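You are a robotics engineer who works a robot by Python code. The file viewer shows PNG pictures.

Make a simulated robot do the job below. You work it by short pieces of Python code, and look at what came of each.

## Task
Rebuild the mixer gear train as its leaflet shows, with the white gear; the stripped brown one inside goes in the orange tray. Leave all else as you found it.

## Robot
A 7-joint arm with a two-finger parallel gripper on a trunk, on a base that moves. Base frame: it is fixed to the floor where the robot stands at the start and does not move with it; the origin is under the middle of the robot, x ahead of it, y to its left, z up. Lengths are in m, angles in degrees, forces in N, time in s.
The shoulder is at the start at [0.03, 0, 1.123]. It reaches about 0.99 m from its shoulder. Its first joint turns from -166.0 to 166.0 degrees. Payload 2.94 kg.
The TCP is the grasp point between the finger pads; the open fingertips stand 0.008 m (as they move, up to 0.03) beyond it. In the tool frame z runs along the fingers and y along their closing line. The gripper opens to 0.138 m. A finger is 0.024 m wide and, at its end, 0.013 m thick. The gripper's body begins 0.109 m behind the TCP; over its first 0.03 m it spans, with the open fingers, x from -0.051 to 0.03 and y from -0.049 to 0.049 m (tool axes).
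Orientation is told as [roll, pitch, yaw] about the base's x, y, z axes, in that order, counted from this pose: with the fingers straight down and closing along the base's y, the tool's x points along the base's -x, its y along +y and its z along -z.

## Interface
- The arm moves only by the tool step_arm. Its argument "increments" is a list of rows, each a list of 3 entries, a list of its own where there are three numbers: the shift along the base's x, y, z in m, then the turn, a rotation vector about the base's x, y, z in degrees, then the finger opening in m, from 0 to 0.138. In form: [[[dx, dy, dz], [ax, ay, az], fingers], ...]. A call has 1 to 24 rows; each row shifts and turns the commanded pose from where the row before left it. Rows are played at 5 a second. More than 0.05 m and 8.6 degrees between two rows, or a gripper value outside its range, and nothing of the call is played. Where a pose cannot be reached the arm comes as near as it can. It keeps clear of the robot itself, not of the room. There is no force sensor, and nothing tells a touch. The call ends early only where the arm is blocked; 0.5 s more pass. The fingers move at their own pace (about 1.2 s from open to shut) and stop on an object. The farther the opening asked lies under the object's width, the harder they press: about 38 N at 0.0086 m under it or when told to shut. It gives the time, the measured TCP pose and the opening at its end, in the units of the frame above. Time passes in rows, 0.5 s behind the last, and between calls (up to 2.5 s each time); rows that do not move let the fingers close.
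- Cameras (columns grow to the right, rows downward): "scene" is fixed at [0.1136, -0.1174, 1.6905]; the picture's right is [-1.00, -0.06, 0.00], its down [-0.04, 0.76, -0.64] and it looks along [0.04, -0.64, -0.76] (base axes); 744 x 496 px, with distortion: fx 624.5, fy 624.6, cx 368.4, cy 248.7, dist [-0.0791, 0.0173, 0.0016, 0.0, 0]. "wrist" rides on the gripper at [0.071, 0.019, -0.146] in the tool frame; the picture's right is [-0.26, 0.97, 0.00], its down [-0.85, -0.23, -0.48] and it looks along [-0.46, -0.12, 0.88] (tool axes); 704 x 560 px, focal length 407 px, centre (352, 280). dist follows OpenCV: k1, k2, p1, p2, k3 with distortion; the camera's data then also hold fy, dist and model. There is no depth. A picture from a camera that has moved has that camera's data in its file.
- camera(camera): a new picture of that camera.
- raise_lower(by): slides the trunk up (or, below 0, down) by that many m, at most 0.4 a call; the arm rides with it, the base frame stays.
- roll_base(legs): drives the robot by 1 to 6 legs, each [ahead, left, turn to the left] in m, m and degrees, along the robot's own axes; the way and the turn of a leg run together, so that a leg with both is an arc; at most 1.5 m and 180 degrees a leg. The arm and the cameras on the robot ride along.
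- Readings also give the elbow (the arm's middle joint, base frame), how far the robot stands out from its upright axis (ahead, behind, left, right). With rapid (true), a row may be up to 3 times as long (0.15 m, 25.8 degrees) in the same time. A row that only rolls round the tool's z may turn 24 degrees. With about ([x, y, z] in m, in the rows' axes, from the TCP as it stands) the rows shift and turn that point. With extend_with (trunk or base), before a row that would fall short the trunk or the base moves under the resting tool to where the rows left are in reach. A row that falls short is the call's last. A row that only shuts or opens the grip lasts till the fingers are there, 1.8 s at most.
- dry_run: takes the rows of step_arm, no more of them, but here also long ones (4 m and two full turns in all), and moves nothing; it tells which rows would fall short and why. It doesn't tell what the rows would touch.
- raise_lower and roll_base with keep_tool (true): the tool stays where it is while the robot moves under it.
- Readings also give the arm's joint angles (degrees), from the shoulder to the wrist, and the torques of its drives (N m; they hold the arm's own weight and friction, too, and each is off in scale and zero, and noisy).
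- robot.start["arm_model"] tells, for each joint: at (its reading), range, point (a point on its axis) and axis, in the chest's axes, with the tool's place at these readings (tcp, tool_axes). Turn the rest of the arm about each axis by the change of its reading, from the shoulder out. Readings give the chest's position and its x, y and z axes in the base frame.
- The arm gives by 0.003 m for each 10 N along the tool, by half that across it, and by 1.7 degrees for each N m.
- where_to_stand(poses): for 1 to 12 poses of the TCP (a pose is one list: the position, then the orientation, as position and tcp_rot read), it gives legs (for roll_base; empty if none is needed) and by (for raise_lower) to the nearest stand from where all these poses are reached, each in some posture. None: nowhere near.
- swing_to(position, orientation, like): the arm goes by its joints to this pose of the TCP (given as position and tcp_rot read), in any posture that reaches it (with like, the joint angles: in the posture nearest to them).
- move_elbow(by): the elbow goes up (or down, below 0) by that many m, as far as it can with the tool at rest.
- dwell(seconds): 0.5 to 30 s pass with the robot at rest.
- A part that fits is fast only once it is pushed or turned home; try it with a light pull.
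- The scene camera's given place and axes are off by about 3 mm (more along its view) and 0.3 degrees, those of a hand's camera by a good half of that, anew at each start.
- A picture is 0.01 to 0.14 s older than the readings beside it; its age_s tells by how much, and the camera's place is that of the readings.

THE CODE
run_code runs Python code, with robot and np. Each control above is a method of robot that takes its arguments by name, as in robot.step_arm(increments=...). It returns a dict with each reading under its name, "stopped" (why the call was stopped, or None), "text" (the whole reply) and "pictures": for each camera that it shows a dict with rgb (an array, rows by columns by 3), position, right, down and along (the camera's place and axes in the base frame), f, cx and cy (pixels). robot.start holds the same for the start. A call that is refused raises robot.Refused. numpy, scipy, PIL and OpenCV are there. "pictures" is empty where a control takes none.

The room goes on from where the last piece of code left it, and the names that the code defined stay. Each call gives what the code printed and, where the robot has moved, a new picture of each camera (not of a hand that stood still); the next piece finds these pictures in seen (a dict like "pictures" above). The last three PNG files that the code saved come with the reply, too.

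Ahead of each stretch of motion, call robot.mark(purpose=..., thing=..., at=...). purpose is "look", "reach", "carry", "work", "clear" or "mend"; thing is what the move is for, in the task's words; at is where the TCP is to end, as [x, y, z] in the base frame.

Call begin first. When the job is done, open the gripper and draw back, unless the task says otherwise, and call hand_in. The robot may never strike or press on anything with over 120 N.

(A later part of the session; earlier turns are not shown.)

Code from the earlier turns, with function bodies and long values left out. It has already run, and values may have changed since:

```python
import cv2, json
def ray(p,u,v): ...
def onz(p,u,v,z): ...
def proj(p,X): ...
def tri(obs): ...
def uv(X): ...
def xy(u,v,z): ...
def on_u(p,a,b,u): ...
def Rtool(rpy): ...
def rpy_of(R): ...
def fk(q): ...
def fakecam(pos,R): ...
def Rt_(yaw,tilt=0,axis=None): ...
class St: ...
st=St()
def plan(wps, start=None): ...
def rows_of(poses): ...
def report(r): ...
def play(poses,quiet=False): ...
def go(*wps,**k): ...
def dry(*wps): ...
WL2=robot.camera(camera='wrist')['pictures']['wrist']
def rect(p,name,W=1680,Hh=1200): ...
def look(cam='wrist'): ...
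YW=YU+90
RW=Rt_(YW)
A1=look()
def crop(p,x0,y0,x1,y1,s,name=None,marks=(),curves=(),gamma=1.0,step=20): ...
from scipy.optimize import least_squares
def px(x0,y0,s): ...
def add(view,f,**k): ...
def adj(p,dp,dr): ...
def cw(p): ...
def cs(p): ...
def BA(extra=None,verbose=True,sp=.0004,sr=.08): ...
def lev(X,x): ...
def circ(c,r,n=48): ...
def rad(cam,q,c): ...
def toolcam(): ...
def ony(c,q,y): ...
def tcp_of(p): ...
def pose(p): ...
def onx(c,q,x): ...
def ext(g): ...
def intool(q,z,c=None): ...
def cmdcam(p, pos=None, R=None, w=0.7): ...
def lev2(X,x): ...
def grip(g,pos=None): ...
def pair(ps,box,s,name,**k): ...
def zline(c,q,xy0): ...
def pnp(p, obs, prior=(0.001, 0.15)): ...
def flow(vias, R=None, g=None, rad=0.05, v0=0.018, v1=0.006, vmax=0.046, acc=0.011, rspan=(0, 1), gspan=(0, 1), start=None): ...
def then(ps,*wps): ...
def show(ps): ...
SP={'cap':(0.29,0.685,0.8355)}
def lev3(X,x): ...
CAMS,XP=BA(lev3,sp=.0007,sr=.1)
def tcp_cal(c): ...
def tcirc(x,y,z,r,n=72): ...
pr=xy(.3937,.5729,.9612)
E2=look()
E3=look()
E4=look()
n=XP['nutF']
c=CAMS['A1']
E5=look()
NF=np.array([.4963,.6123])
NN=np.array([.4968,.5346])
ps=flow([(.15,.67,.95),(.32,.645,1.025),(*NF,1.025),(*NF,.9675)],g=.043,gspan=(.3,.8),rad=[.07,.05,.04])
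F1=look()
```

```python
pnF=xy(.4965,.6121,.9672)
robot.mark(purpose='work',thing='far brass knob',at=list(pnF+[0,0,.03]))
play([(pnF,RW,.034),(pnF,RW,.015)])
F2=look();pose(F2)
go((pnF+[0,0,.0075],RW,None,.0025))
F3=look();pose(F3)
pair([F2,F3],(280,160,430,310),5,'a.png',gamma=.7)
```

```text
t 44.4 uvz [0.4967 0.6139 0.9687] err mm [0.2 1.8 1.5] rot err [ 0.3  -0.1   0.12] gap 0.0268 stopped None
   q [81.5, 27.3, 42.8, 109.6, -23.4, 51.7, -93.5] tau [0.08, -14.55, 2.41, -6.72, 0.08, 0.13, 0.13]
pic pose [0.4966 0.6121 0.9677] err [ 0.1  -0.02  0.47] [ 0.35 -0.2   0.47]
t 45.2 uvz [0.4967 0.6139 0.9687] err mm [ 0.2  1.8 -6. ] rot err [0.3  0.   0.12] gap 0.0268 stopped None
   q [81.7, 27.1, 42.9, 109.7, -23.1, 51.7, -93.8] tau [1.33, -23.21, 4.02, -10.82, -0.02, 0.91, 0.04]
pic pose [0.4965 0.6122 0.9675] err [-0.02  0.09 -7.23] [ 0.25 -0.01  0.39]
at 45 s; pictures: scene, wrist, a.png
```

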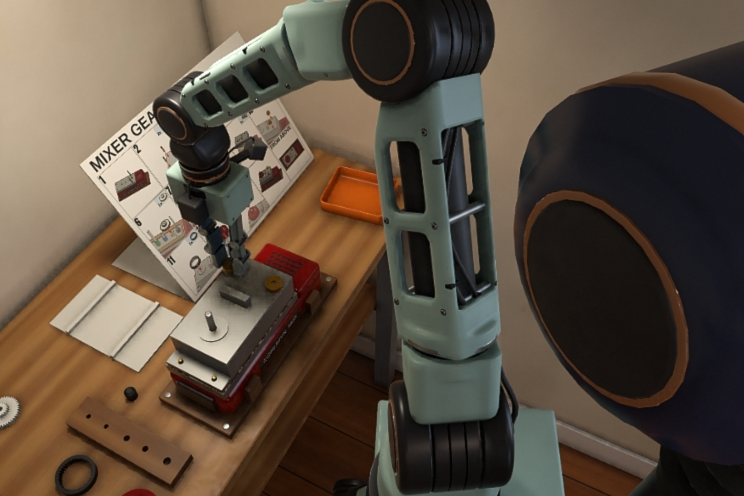

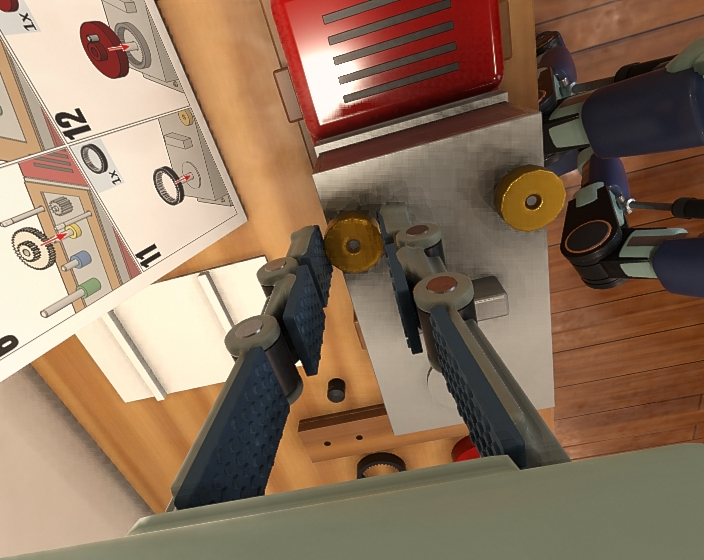

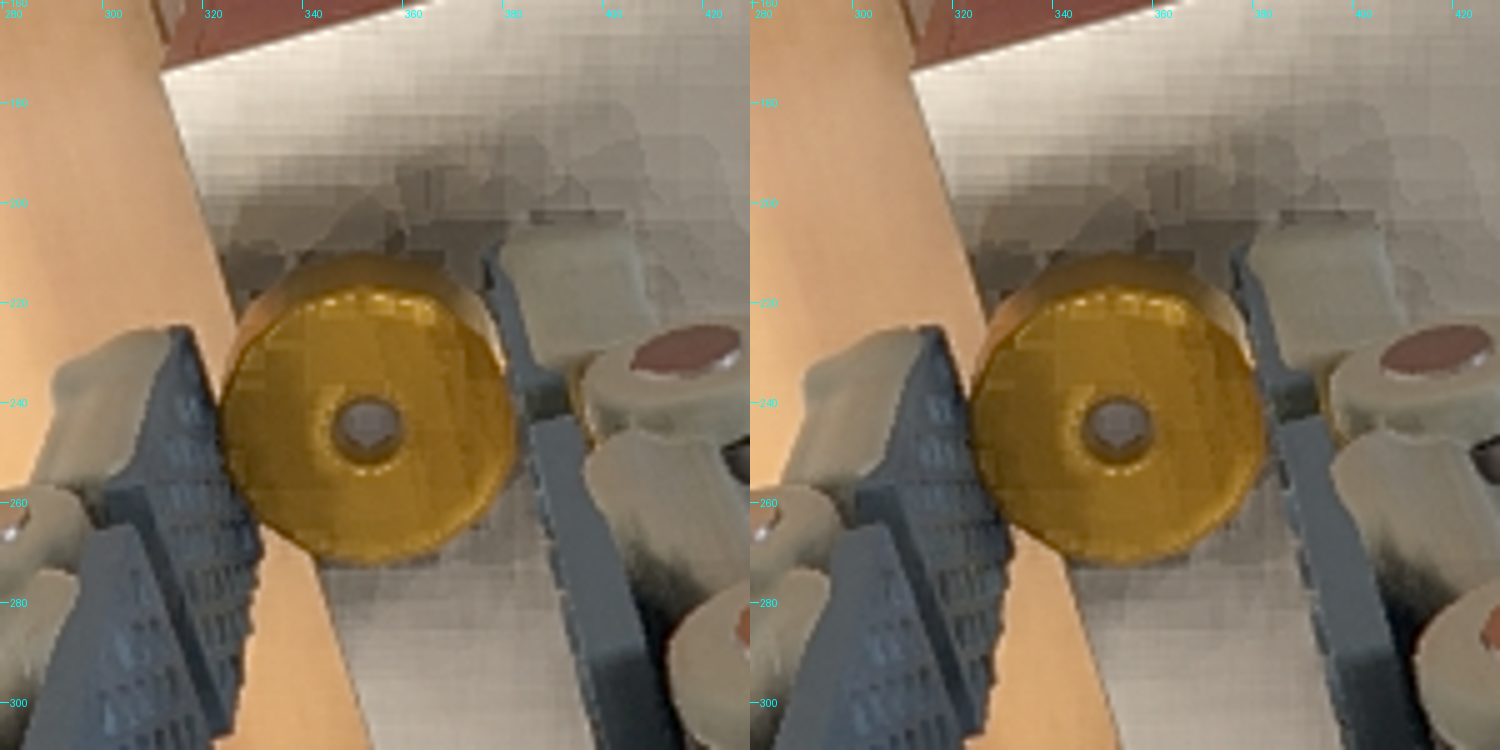

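```python
robot.mark(purpose='work',thing='far brass knob',at=list(pnF+[0,0,.0025]))
p=pnF+[0,0,.0025]
play([(p,RW,st.g)]+[(p,Rt_(YW+a),st.g) for a in (10,25,45,65)])
F4=look();pose(F4)
pair([F2,F4],(280,160,430,310),5,'a.png',gamma=.7)
```

```text
t 46.6 uvz [0.497  0.6137 0.969 ] err mm [ 0.5  1.6 -0.7] rot err [ 0.14 -0.18 -0.08] gap 0.0268 stopped None
   q [91.9, 33.9, 57.9, 109.4, -34.7, 56.3, -149.0] tau [0.85, -16.65, 4.62, -9.19, -0.27, -0.43, 0.02]
pic pose [0.497  0.6121 0.9679] err [ 0.46  0.01 -1.78] [ 0.09 -0.11 -0.04]
at 47 s; pictures: scene, wrist, a.png
```

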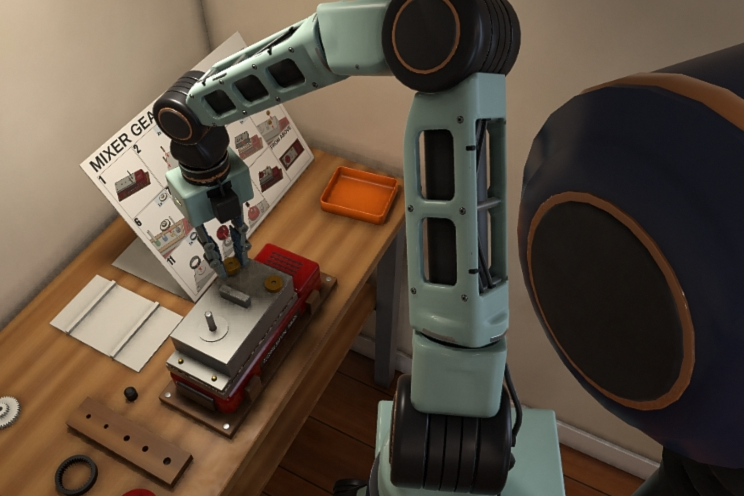

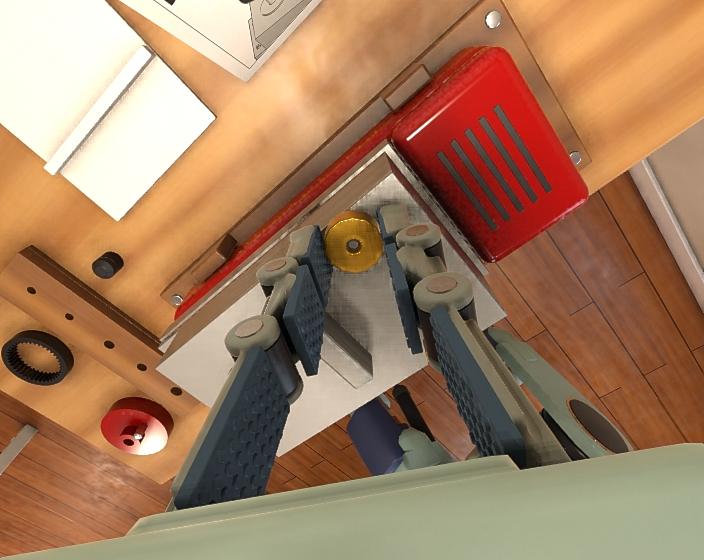

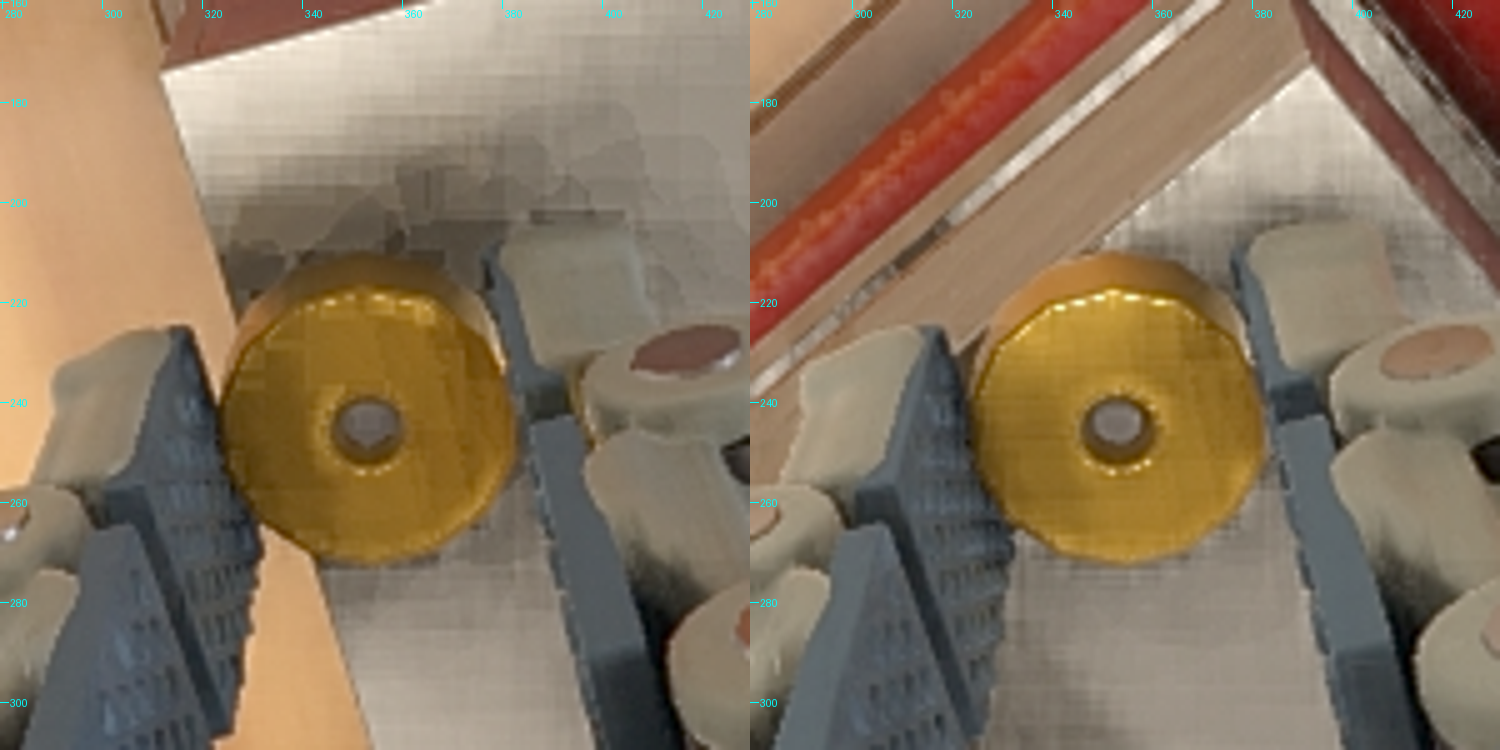

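```python
st.yaw=YW+65
def spin(p,y0,y1,g,step=23.9):
    n=int(np.ceil(abs(y1-y0)/step));return [(p,Rt_(y0+(y1-y0)*i/n),g) for i in range(1,n+1)]
p=pnF+[0,0,.0005]
for y1 in (-155,-179,-200):
    ps=[(p,st.R,.036)]+spin(p,st.yaw,y1,.036)
    r=robot.dry_run(increments=rows_of(ps));print(y1,len(ps),r['text'],[k for k in r])
pair([F3,F4],(335,225,372,262),20,'a.png',gamma=.7,step=5)
```

```text
-155 13 every row is in reach ['stopped', 'text', 'every row is in reach', 'pictures']
-179 14 every row is in reach ['stopped', 'text', 'every row is in reach', 'pictures']
-200 15 every row is in reach ['stopped', 'text', 'every row is in reach', 'pictures']
at 47 s; pictures: scene, wrist, a.png
```

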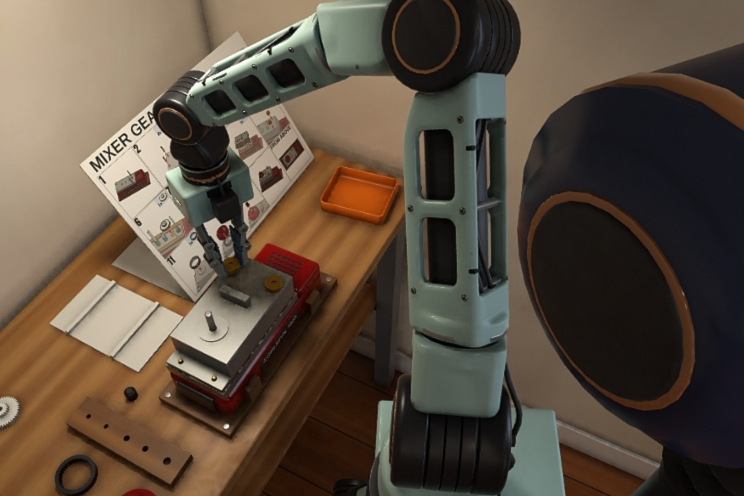

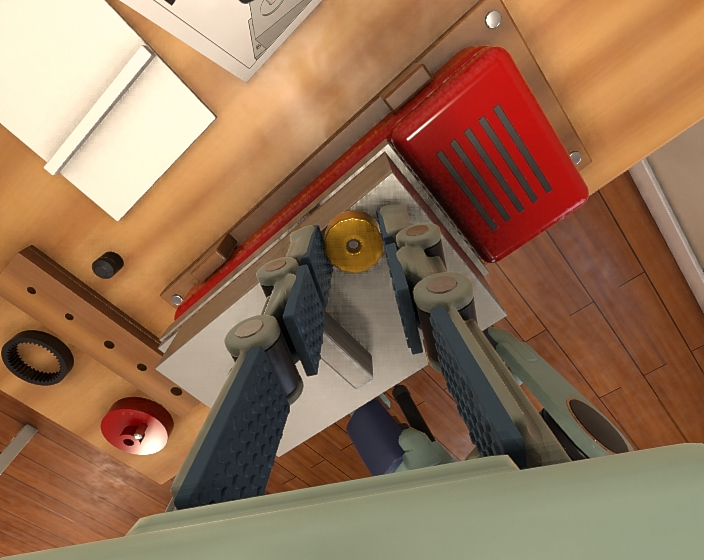

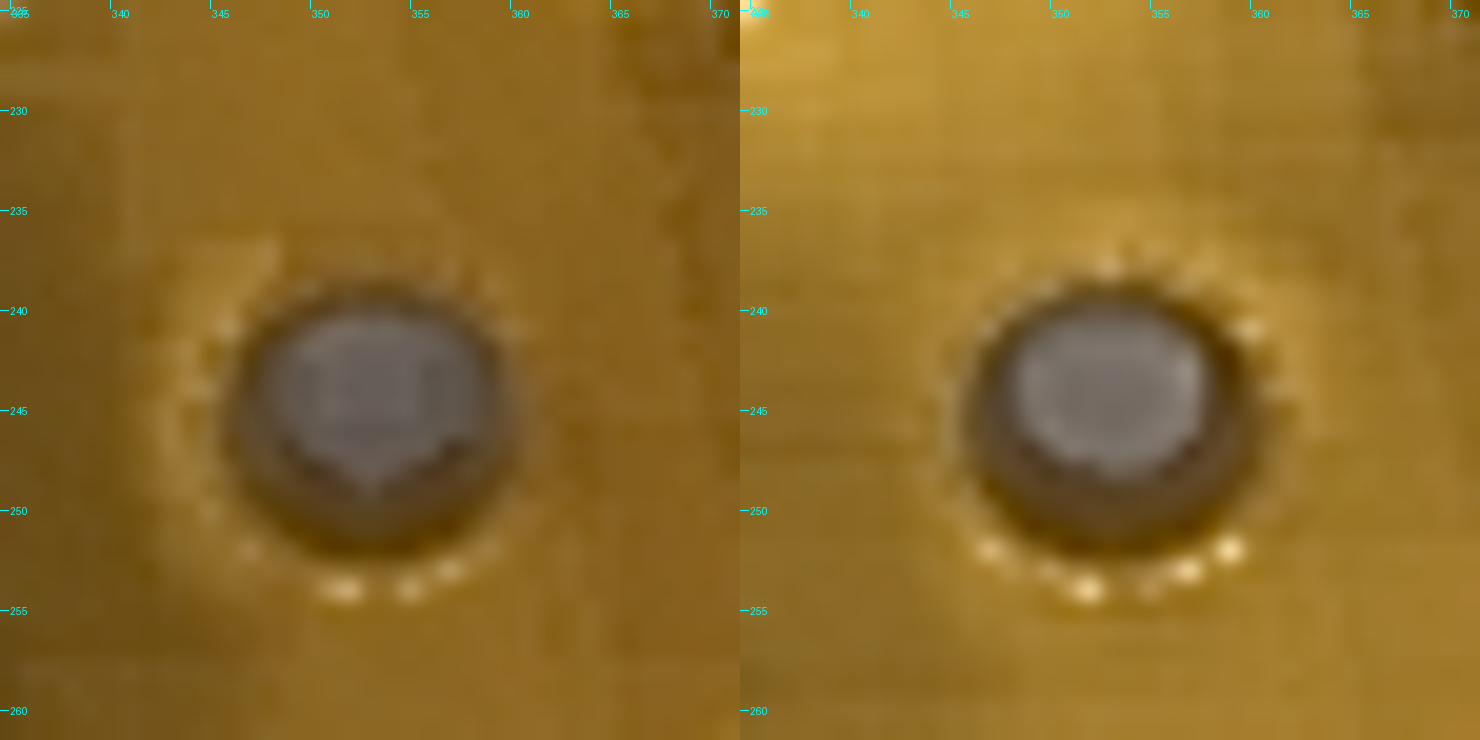

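```python
YA,YB=-155.0,YW+65
robot.mark(purpose='work',thing='far brass knob',at=list(pnF+[0,0,.004]))
p=pnF+[0,0,.0005]
play([(p,st.R,.036)]+spin(p,YB,YA,.036))
F5=look();pose(F5)
play([(p,st.R,.015)],quiet=True)
F6=look()
p=pnF+[0,0,.004]
play([(p,st.R,.015)]+spin(p,YA,YB,.015))
F7=look();pose(F7)
pair([F5,F6,F7],(300,190,410,300),5,'a.png',gamma=.7)
```

```text
t 49.7 uvz [0.4966 0.6128 0.9706] err mm [0.1 0.7 2.9] rot err [-0.08  0.07 -0.3 ] gap 0.0362 stopped None
   q [44.4, 21.8, -3.3, 109.1, 1.8, 49.2, 106.5] tau [0.37, -16.93, -0.2, -6.44, 0.06, 0.06, 0.02]
pic pose [0.4973 0.6129 0.9694] err [0.76 0.77 1.7 ] [ 0.04  0.23 -0.09]
t 53.4 uvz [0.4967 0.6122 0.9702] err mm [ 0.2  0.1 -1. ] rot err [ 0.01 -0.22  0.02] gap 0.0253 stopped None
   q [90.8, 32.8, 56.3, 109.4, -33.4, 55.8, -150.2] tau [0.24, -17.4, 4.25, -8.78, -0.15, -0.71, 0.12]
pic pose [0.4976 0.6119 0.9706] err [ 1.06 -0.16 -0.64] [ 0.13 -0.38  0.15]
at 53 s; pictures: scene, wrist, a.png
```

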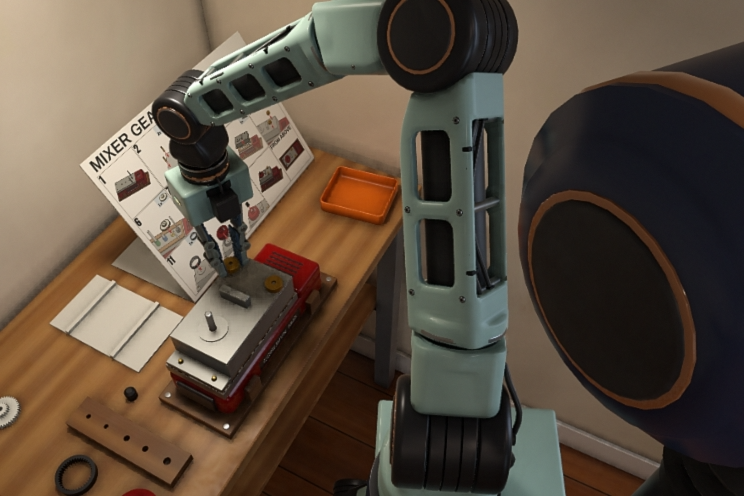

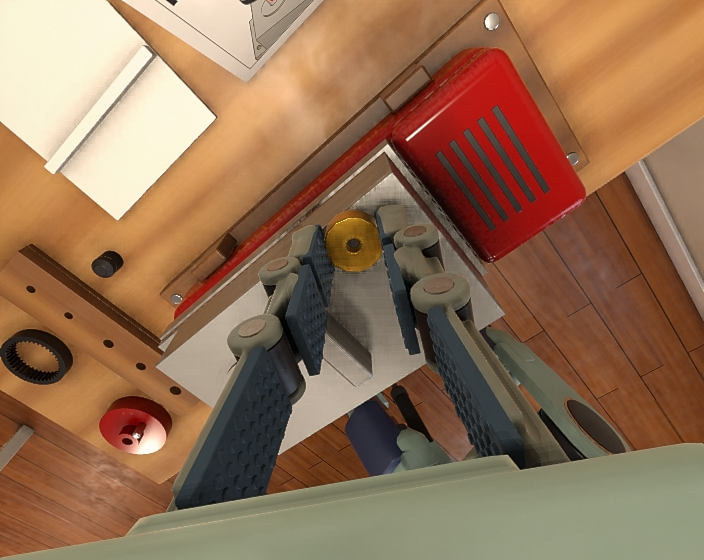

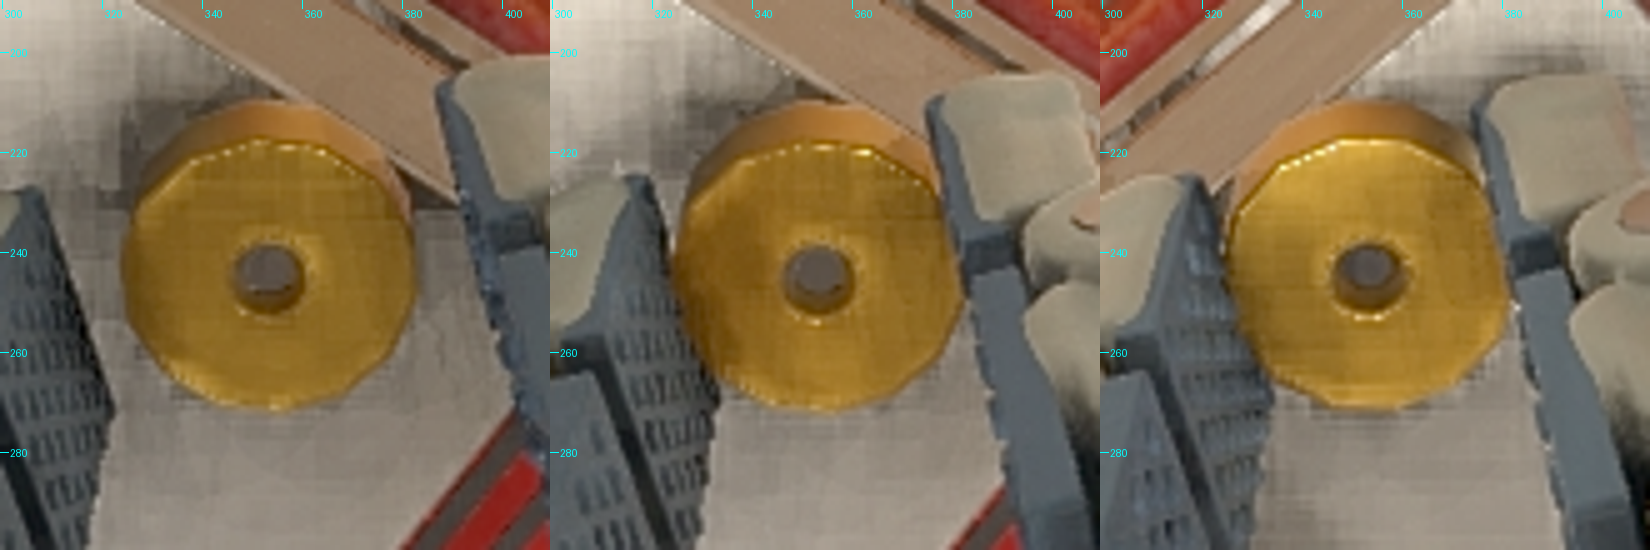

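```python
def gray(p): return cv2.cvtColor(p['rgb'],cv2.COLOR_RGB2GRAY).astype(np.float32)
def track(a,b,pts,win=21):
    q,s,e=cv2.calcOpticalFlowPyrLK(gray(a).astype(np.uint8),gray(b).astype(np.uint8),np.float32(pts).reshape(-1,1,2),None,winSize=(win,win),maxLevel=2,criteria=(3,50,.001))
    return q[:,0]
c4=cw(cmdcam(F4,pnF+[0,0,.001],Rt_(YB)))
feat=[((392,173),.9328),((158,369),.9328),((507,316),.9328),((493,19),.8187),((575,157),.8187),((177,299),.8187),((215,117),.8064),((120,219),.8064),((33,290),.8182),((108,344),.8182),((176,391),.8182),((373,377),.9523)]
Xf=[onz(c4,*q,z) for q,z in feat];q7=track(F4,F7,[q for q,z in feat],15)
print(np.round(q7-np.array([q for q,z in feat]),2).tolist())
s=least_squares(lambda x:(proj(adj(c4,x[:3],x[3:]),Xf)-q7).ravel(),np.zeros(6),x_scale=.001,loss='soft_l1',f_scale=.2)
c7=adj(c4,s.x[:3],s.x[3:]);print(np.round(s.fun,2));print(uv(tcp_cal(c7)[0]-tcp_cal(c4)[0])*1e3)
pair([F2,F4,F7],(338,228,368,260),18,'a.png',gamma=.7,step=5)
```

```text
[[-0.31, -0.39], [0.04, -1.9], [-1.86, -1.03], [-1.24, 2.08], [-2.9, 1.36], [-0.28, -0.76], [0.47, 0.09], [0.01, -0.77], [-0.58, -1.15], [-0.67, -0.96], [-0.86, -0.85], [-0.73, -2.31]]
[ 0.05  0.01  0.17 -0.03 -0.1  -0.1  -0.15  0.14  0.37 -0.23 -0.15 -0.05
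 -0.01 -0.1   0.06 -0.02  0.14 -0.   -0.08  0.02 -0.16  0.08 -0.03  0.36]
[0.0596 0.159  1.9583]
at 53 s; pictures: a.png
```

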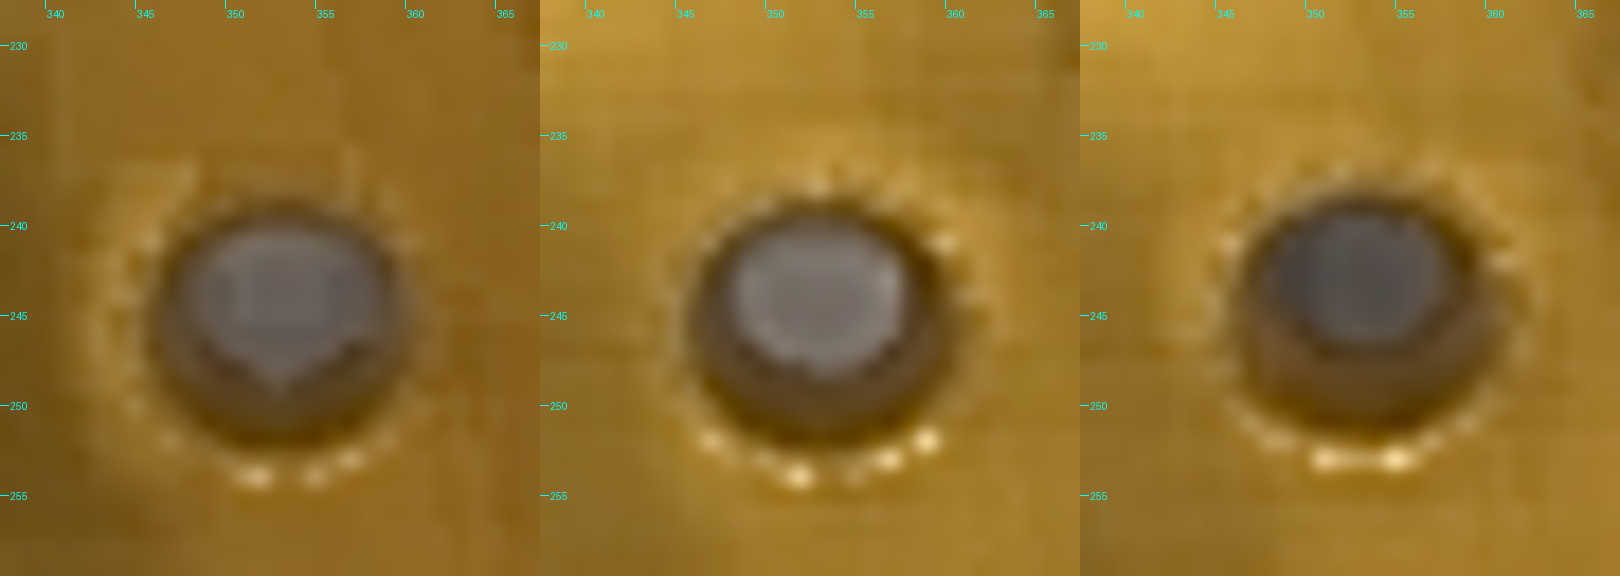

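```python
def relpose(ref,cref,new,feat,win=15):
    Xf=[onz(cref,*q,z) for q,z in feat];q7=track(ref,new,[q for q,z in feat],win)
    s=least_squares(lambda x:(proj(adj(cref,x[:3],x[3:]),Xf)-q7).ravel(),np.zeros(6),x_scale=.001,loss='soft_l1',f_scale=.2)
    c=adj(cref,s.x[:3],s.x[3:]);return uv(tcp_cal(c)[0]-tcp_cal(cref)[0])*1e3,np.abs(s.fun).mean(),c
YA=YB-334.5
turnF=65+286.2;PITCH=.00135
def unscrew(p0,turned,ya=None,yb=None):
    ya=YA if ya is None else ya;yb=YB if yb is None else yb
    p=p0+[0,0,PITCH*turned/360-.0005]
    play([(p,st.R,.036)]+spin(p,yb,ya,.036)+[(p,Rt_(ya),.015)],quiet=True)
    a=look();p=p+[0,0,.0045]
    play([(p,st.R,.015)]+spin(p,ya,yb,.015))
    b=look();return a,b,turned+(yb-ya)
robot.mark(purpose='work',thing='far brass knob',at=list(pnF+[0,0,.006]))
F8,F9,turnF=unscrew(pnF,turnF)
print(turnF,relpose(F4,c4,F9,feat)[:2],'cmd rise',(st.p-pnF)[2]);pose(F9)
pair([F7,F8,F9],(318,205,388,275),8,'a.png',gamma=.7,step=10)
```

```text
t 61.0 uvz [0.4959 0.6123 0.9697] err mm [-0.6  0.2 -2.8] rot err [-0.13 -0.05 -0.08] gap 0.0267 stopped None
   q [89.8, 32.3, 54.9, 109.1, -32.2, 55.6, -151.2] tau [0.17, -17.6, 4.67, -8.17, 0.43, 0.89, 0.02]
685.7 (array([0.458 , 1.0884, 1.7492]), np.float64(0.06960583806034155)) cmd rise 0.005316999999999905
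pic pose [0.4972 0.6129 0.9703] err [ 0.67  0.85 -2.26] [-0.11 -0.07  0.21]
at 61 s; pictures: scene, wrist, a.png
```

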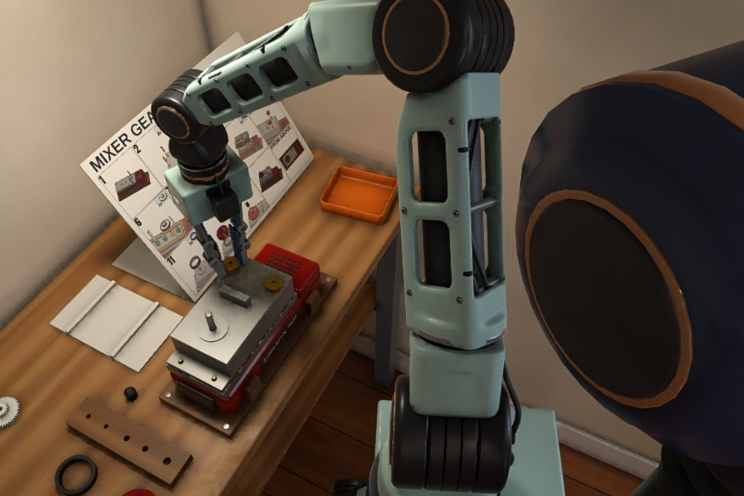

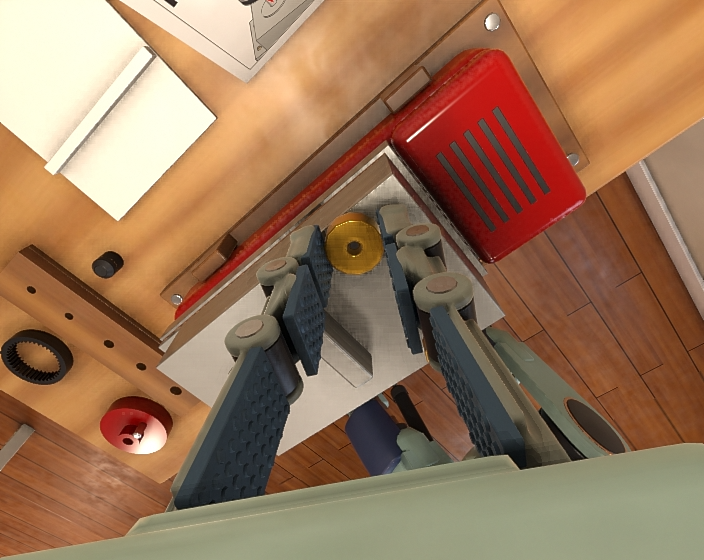

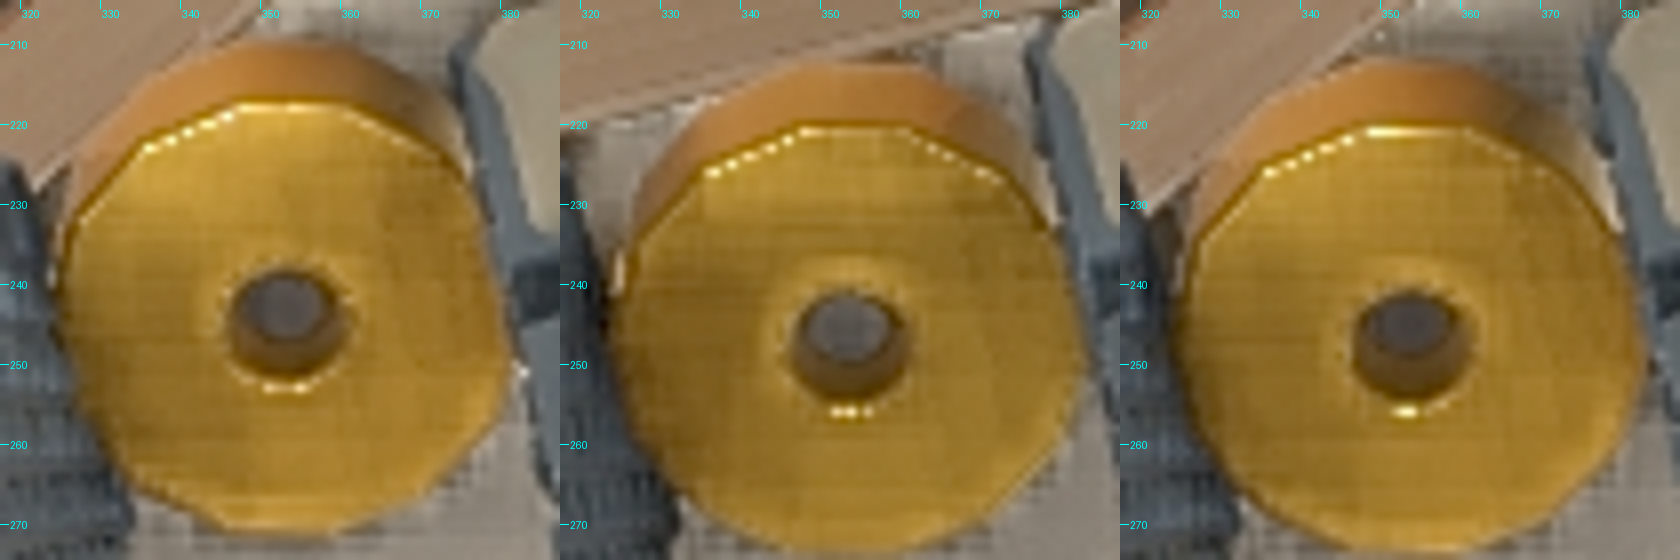

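```python
PITCH=.001
def unscrew(p0,turned,off=xy(0,-.0007,0)):
    p=p0+[0,0,PITCH*turned/360]
    play([(p+off,st.R,.036)]+spin(p+off,YB,YA,.036)+[(p+off,Rt_(YA),.015)],quiet=True)
    a=look();za=st.last['position'][2];p=p+[0,0,.0045]
    play([(p,st.R,.015)]+spin(p,YA,YB,.015))
    b=look();print('   rise in stroke (reading)',round(1e3*(st.last['position'][2]-za),1));return a,b,turned+(YB-YA)
HF=[]
for k in range(2):
    robot.mark(purpose='work',thing='far brass knob',at=list(pnF+[0,0,PITCH*turnF/360+.0045]))
    a,b,turnF=unscrew(pnF,turnF);HF+=[a,b]
    d,e,_=relpose(F4,c4,b,feat);lag=(st.p-pnF)[2]*1e3-d[2];print(turnF,d,e,'cmd over hand',lag)
    if lag<1.6: break
pair(HF,(328,215,378,275),8,'a.png',gamma=.7,step=10)
```

```text
t 68.5 uvz [0.4968 0.6132 0.9722] err mm [ 0.3  1.1 -1.4] rot err [-0.13 -0.05  0.02] gap 0.0251 stopped None
   q [88.7, 31.0, 53.0, 109.2, -30.3, 55.0, -152.6] tau [0.71, -19.73, 4.24, -10.56, -0.25, -0.65, 0.1]
   rise in stroke (reading) 1.5
1020.2 [0.1568 0.2351 3.1605] 0.1097279070484305 cmd over hand 3.2441926141337785
t 76.0 uvz [0.4972 0.6113 0.9734] err mm [ 0.7 -0.8 -1.1] rot err [-0.27  0.13  0.02] gap 0.0268 stopped None
   q [88.1, 30.7, 52.1, 108.9, -29.4, 55.0, -153.7] tau [1.17, -18.36, 3.77, -10.53, -0.65, -0.68, 0.03]
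   rise in stroke (reading) 1.6
1354.7 [0.0929 0.0094 3.9772] 0.10186970284941192 cmd over hand 3.3566533396967024
at 76 s; pictures: scene, wrist, a.png
```

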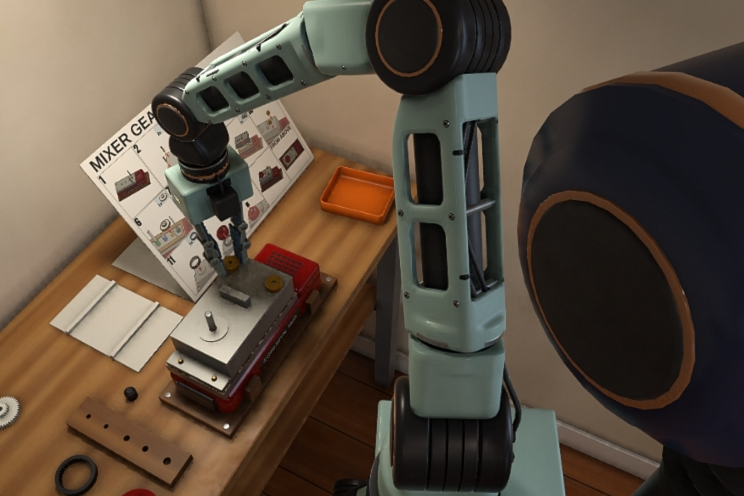

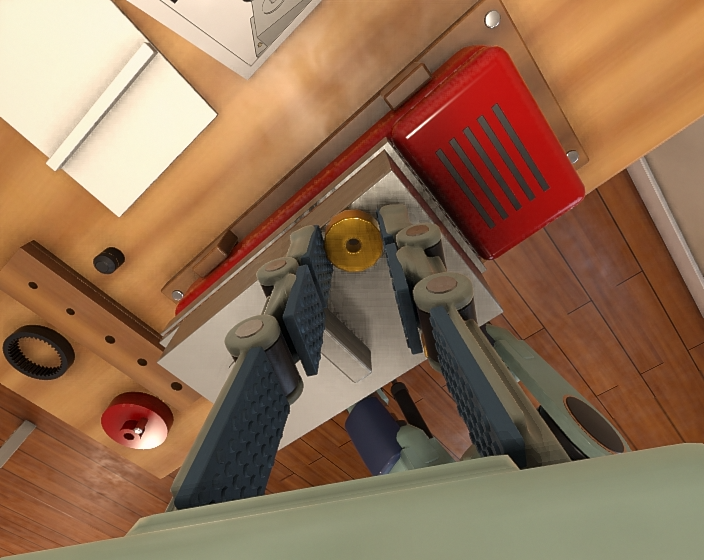

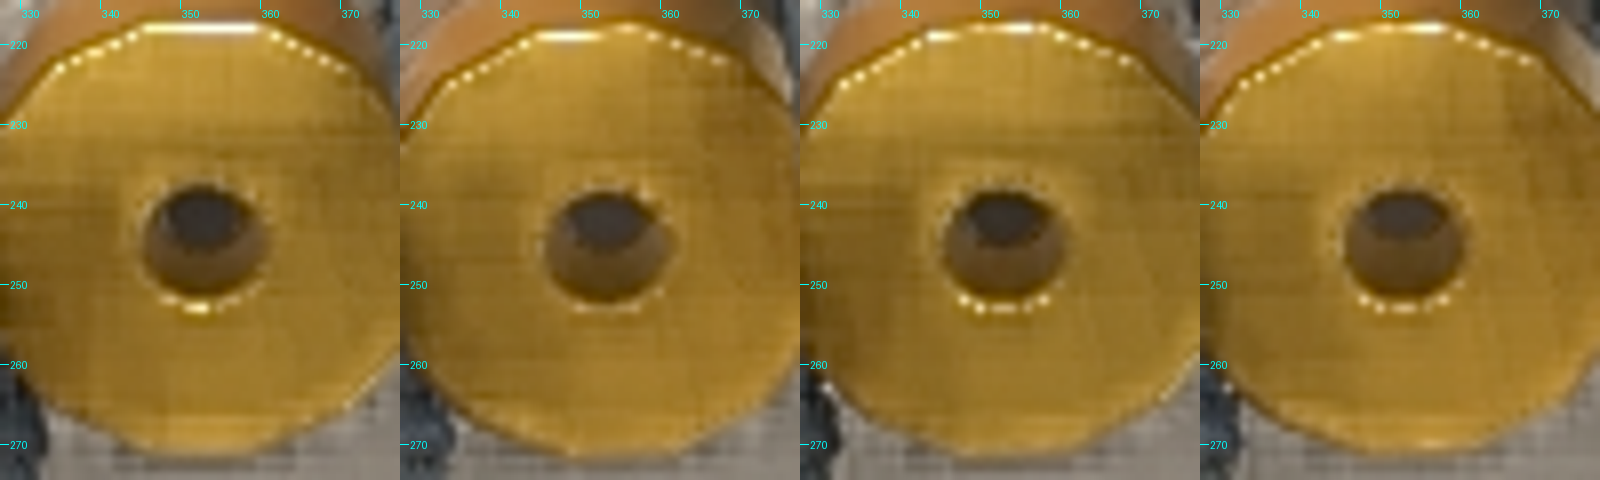

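```python
def relpose2(ref,cref,new,feat,dz,win=15):
    Xf=[onz(cref,*q,z) for q,z in feat];g=dict(cref);g['position']=cref['position']+[0,0,dz]
    q0=np.float32(proj(g,Xf)).reshape(-1,1,2)
    q7=cv2.calcOpticalFlowPyrLK(gray(ref).astype(np.uint8),gray(new).astype(np.uint8),np.float32([q for q,z in feat]).reshape(-1,1,2),q0,winSize=(win,win),maxLevel=1,criteria=(3,50,.001),flags=cv2.OPTFLOW_USE_INITIAL_FLOW)[0][:,0]
    s=least_squares(lambda x:(proj(adj(cref,x[:3],x[3:]),Xf)-q7).ravel(),np.zeros(6),x_scale=.001,loss='soft_l1',f_scale=.2)
    c=adj(cref,s.x[:3],s.x[3:]);return uv(tcp_cal(c)[0]-tcp_cal(cref)[0])*1e3,np.abs(s.fun).mean(),c
HF=[]
for k in range(4):
    robot.mark(purpose='work',thing='far brass knob',at=list(pnF+[0,0,PITCH*turnF/360+.0045]))
    a,b,turnF=unscrew(pnF,turnF);HF+=[b]
    d,e,_=relpose2(F4,c4,b,feat,(st.p-pnF)[2]-.002);lag=(st.p-pnF)[2]*1e3-d[2];print(turnF,d,e,'cmd over hand',lag)
    if lag<2.0 or e>.35: break
pair(HF,(328,215,378,275),8,'a.png',gamma=.7,step=10)
```

```text
t 83.7 uvz [0.4963 0.6127 0.9773] err mm [-0.2  0.6  1.8] rot err [ 0.    0.   -0.18] gap 0.0252 stopped None
   q [86.8, 29.3, 50.2, 108.8, -27.5, 54.7, -154.9] tau [0.78, -15.33, 2.9, -6.5, 0.11, -0.42, 0.04]
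   rise in stroke (reading) 4.8
1689.2 [0.3047 0.6419 8.3366] 0.1815305457205175 cmd over hand -0.07349715015725167
at 84 s; pictures: scene, wrist, a.png
```

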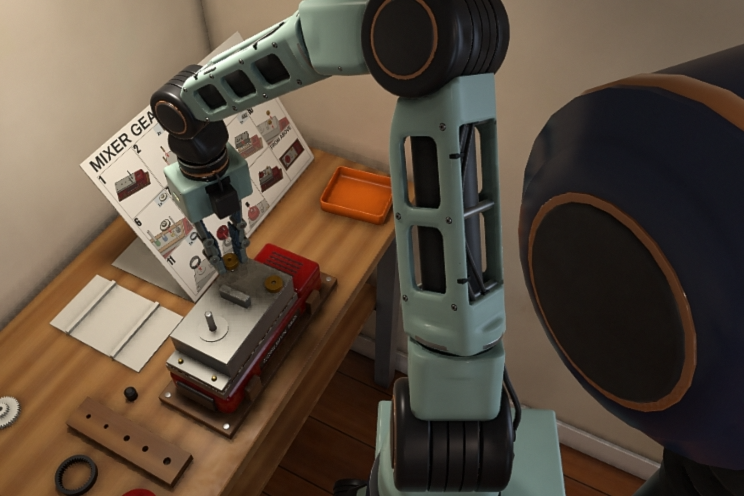

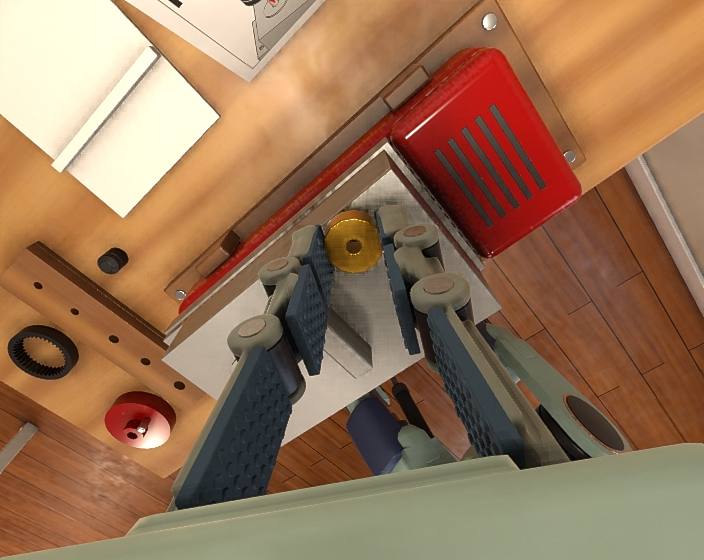

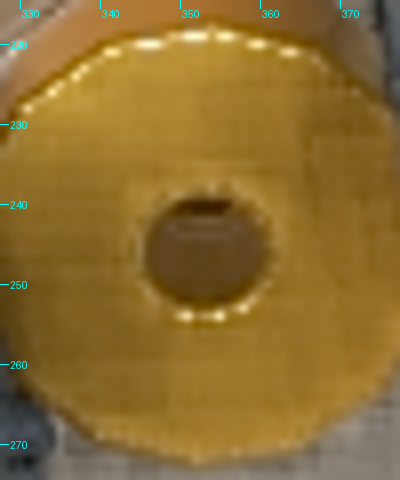

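```python
F10=HF[-1]
SP['nutF']=(0.69,0.615,0.8370)
robot.mark(purpose='carry',thing='far brass knob',at=list(xy(*SP['nutF'])))
go((st.p+[0,0,.018],None,None,.006))
F11=look();S3=look('scene')
crop(F11,290,170,420,300,7,'a.png',gamma=.7)
crop(S3,205,235,300,305,10,'b.png',gamma=.7)
```

```text
t 84.6 uvz [0.4968 0.6129 0.9952] err mm [0.3 0.8 1.7] rot err [ 0.09 -0.04 -0.18] gap 0.0252 stopped None
   q [88.8, 28.2, 52.7, 107.9, -26.7, 57.0, -155.6] tau [0.09, -13.91, 2.62, -7.07, 0.11, 0.0, 0.08]
at 85 s; pictures: scene, wrist, a.png, b.png
```

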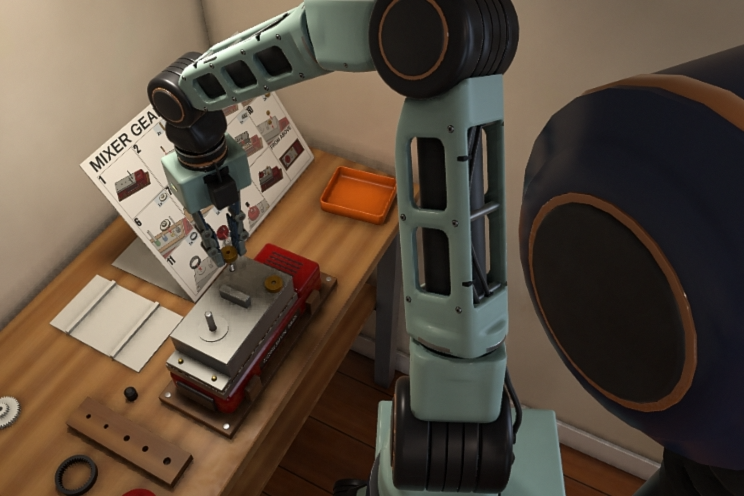

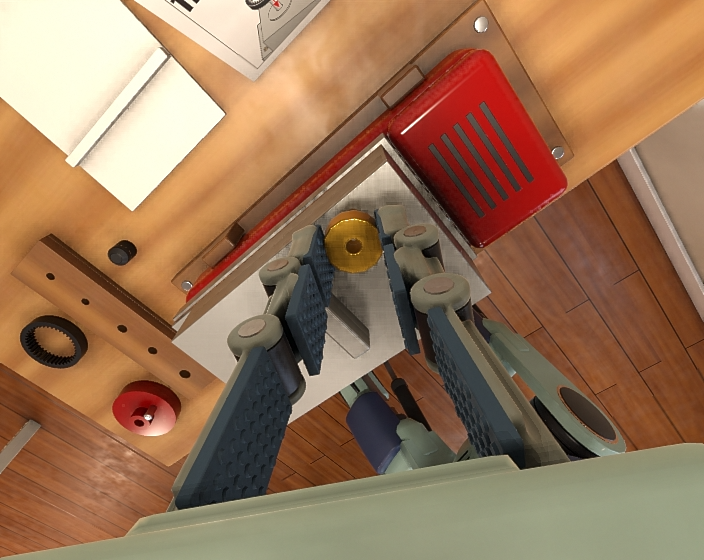

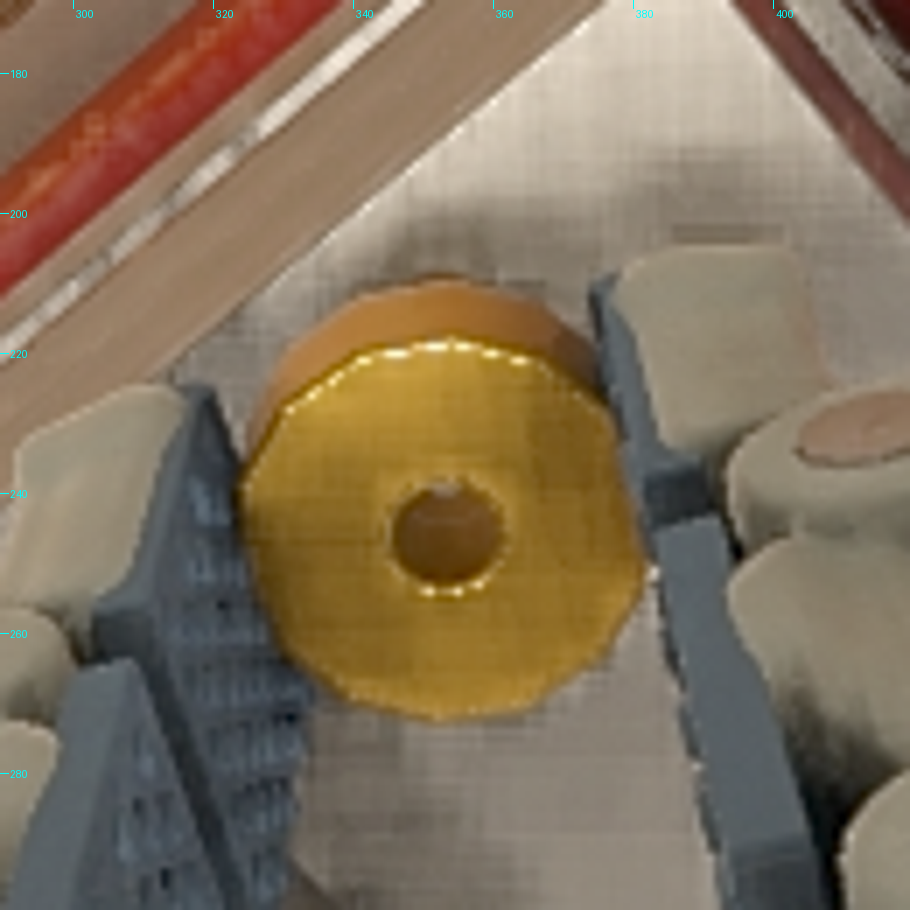

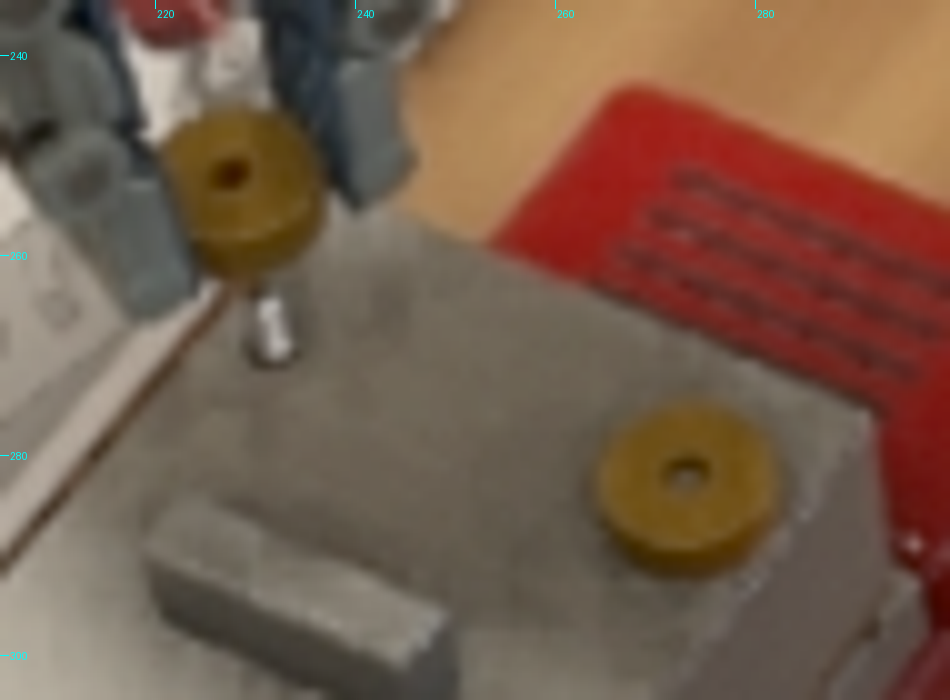

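```python
SP['nutF']=(0.69,0.615,0.8360);YF=YB-90
robot.mark(purpose='carry',thing='far brass knob',at=list(xy(*SP['nutF'])))
ps=flow([(.60,.614,1.0),(.69,.615,.975),(.69,.615,.842)],R=Rt_(YF),rspan=(0,.88),rad=.05)
ps=then(ps,(xy(*SP['nutF']),None,None,.0032))
print(len(ps),robot.dry_run(increments=rows_of(ps))['text'])
play(ps)
F12=look();pose(F12)
```

```text
16 every row is in reach
t 88.1 uvz [0.6887 0.6164 0.8369] err mm [-1.3  1.4  0.9] rot err [-0.22 -0.23 -0.18] gap 0.0252 stopped None
   q [79.8, 50.5, 21.5, 87.5, -23.3, 46.5, -90.3] tau [0.76, -23.32, 2.04, -6.07, 0.08, -0.15, 0.06]
pic pose [0.69   0.6166 0.837 ] err [-0.03  1.59  0.95] [-0.23 -0.16  0.  ]
at 88 s; pictures: scene, wrist
```

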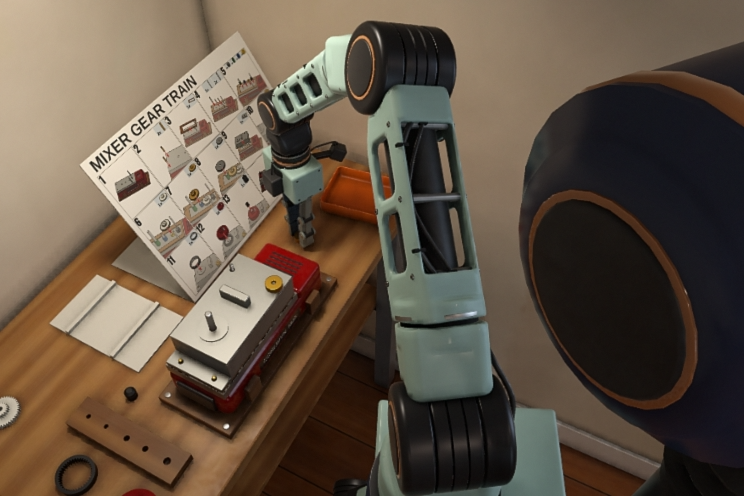

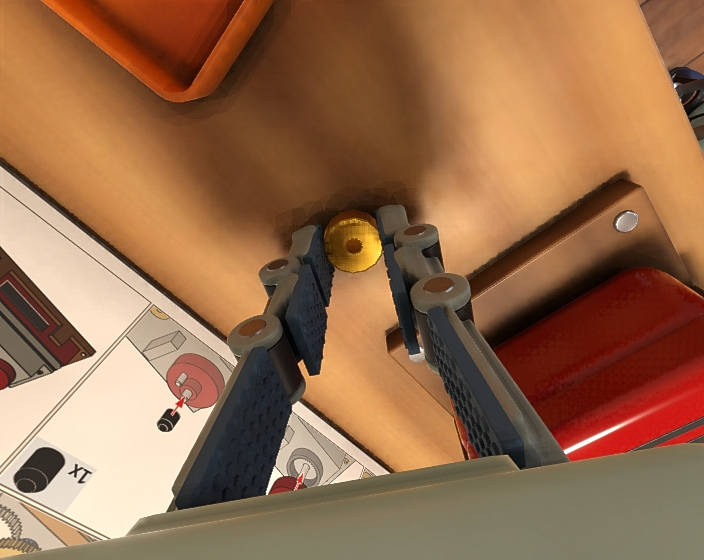

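```python
robot.mark(purpose='clear',thing='far brass knob',at=list(xy(.69,.615,.88)))
play([(st.p,st.R,.04)])
F13=look()
pair([F12,F13],(300,190,410,300),6,'a.png',gamma=.7)
YN0=YB-225
pnN=xy(.4968,.5346,.9672)
robot.mark(purpose='reach',thing='near brass knob',at=list(pnN))
ps=flow([(.69,.615,1.02),(*NN,1.02),(*NN,.9672)],R=Rt_(YN0),rspan=(.05,.93),g=.04,rad=[.09,.045])
print(len(ps),robot.dry_run(increments=rows_of(ps[:24]))['text'])
play(ps)
G1=look();pose(G1)
crop(G1,270,170,440,320,7,'b.png',gamma=.7,curves=[tcirc(0,0,.9683-.9482,.013),tcirc(0,0,.9683-.9482,.003,24)])
```

```text
t 88.9 uvz [0.6888 0.6163 0.837 ] err mm [-1.2  1.3  1. ] rot err [-0.22 -0.23 -0.18] gap 0.04 stopped None
   q [79.8, 50.5, 21.5, 87.5, -23.3, 46.5, -90.3] tau [0.23, -22.43, 2.2, -6.11, 0.13, -0.01, 0.05]
20 every row is in reach
t 93.4 uvz [0.4979 0.5333 0.9685] err mm [ 1.1 -1.3  1.3] rot err [ 0.09  0.03 -0.08] gap 0.04 stopped None
   q [53.1, 12.6, 1.4, 123.2, -0.4, 44.0, 42.2] tau [0.56, -13.67, -0.25, -6.06, 0.22, -0.19, 0.04]
pic pose [0.4984 0.5336 0.9668] err [ 1.6  -1.04 -0.41] [0.08 0.02 0.18]
at 93 s; pictures: scene, wrist, a.png, b.png
```

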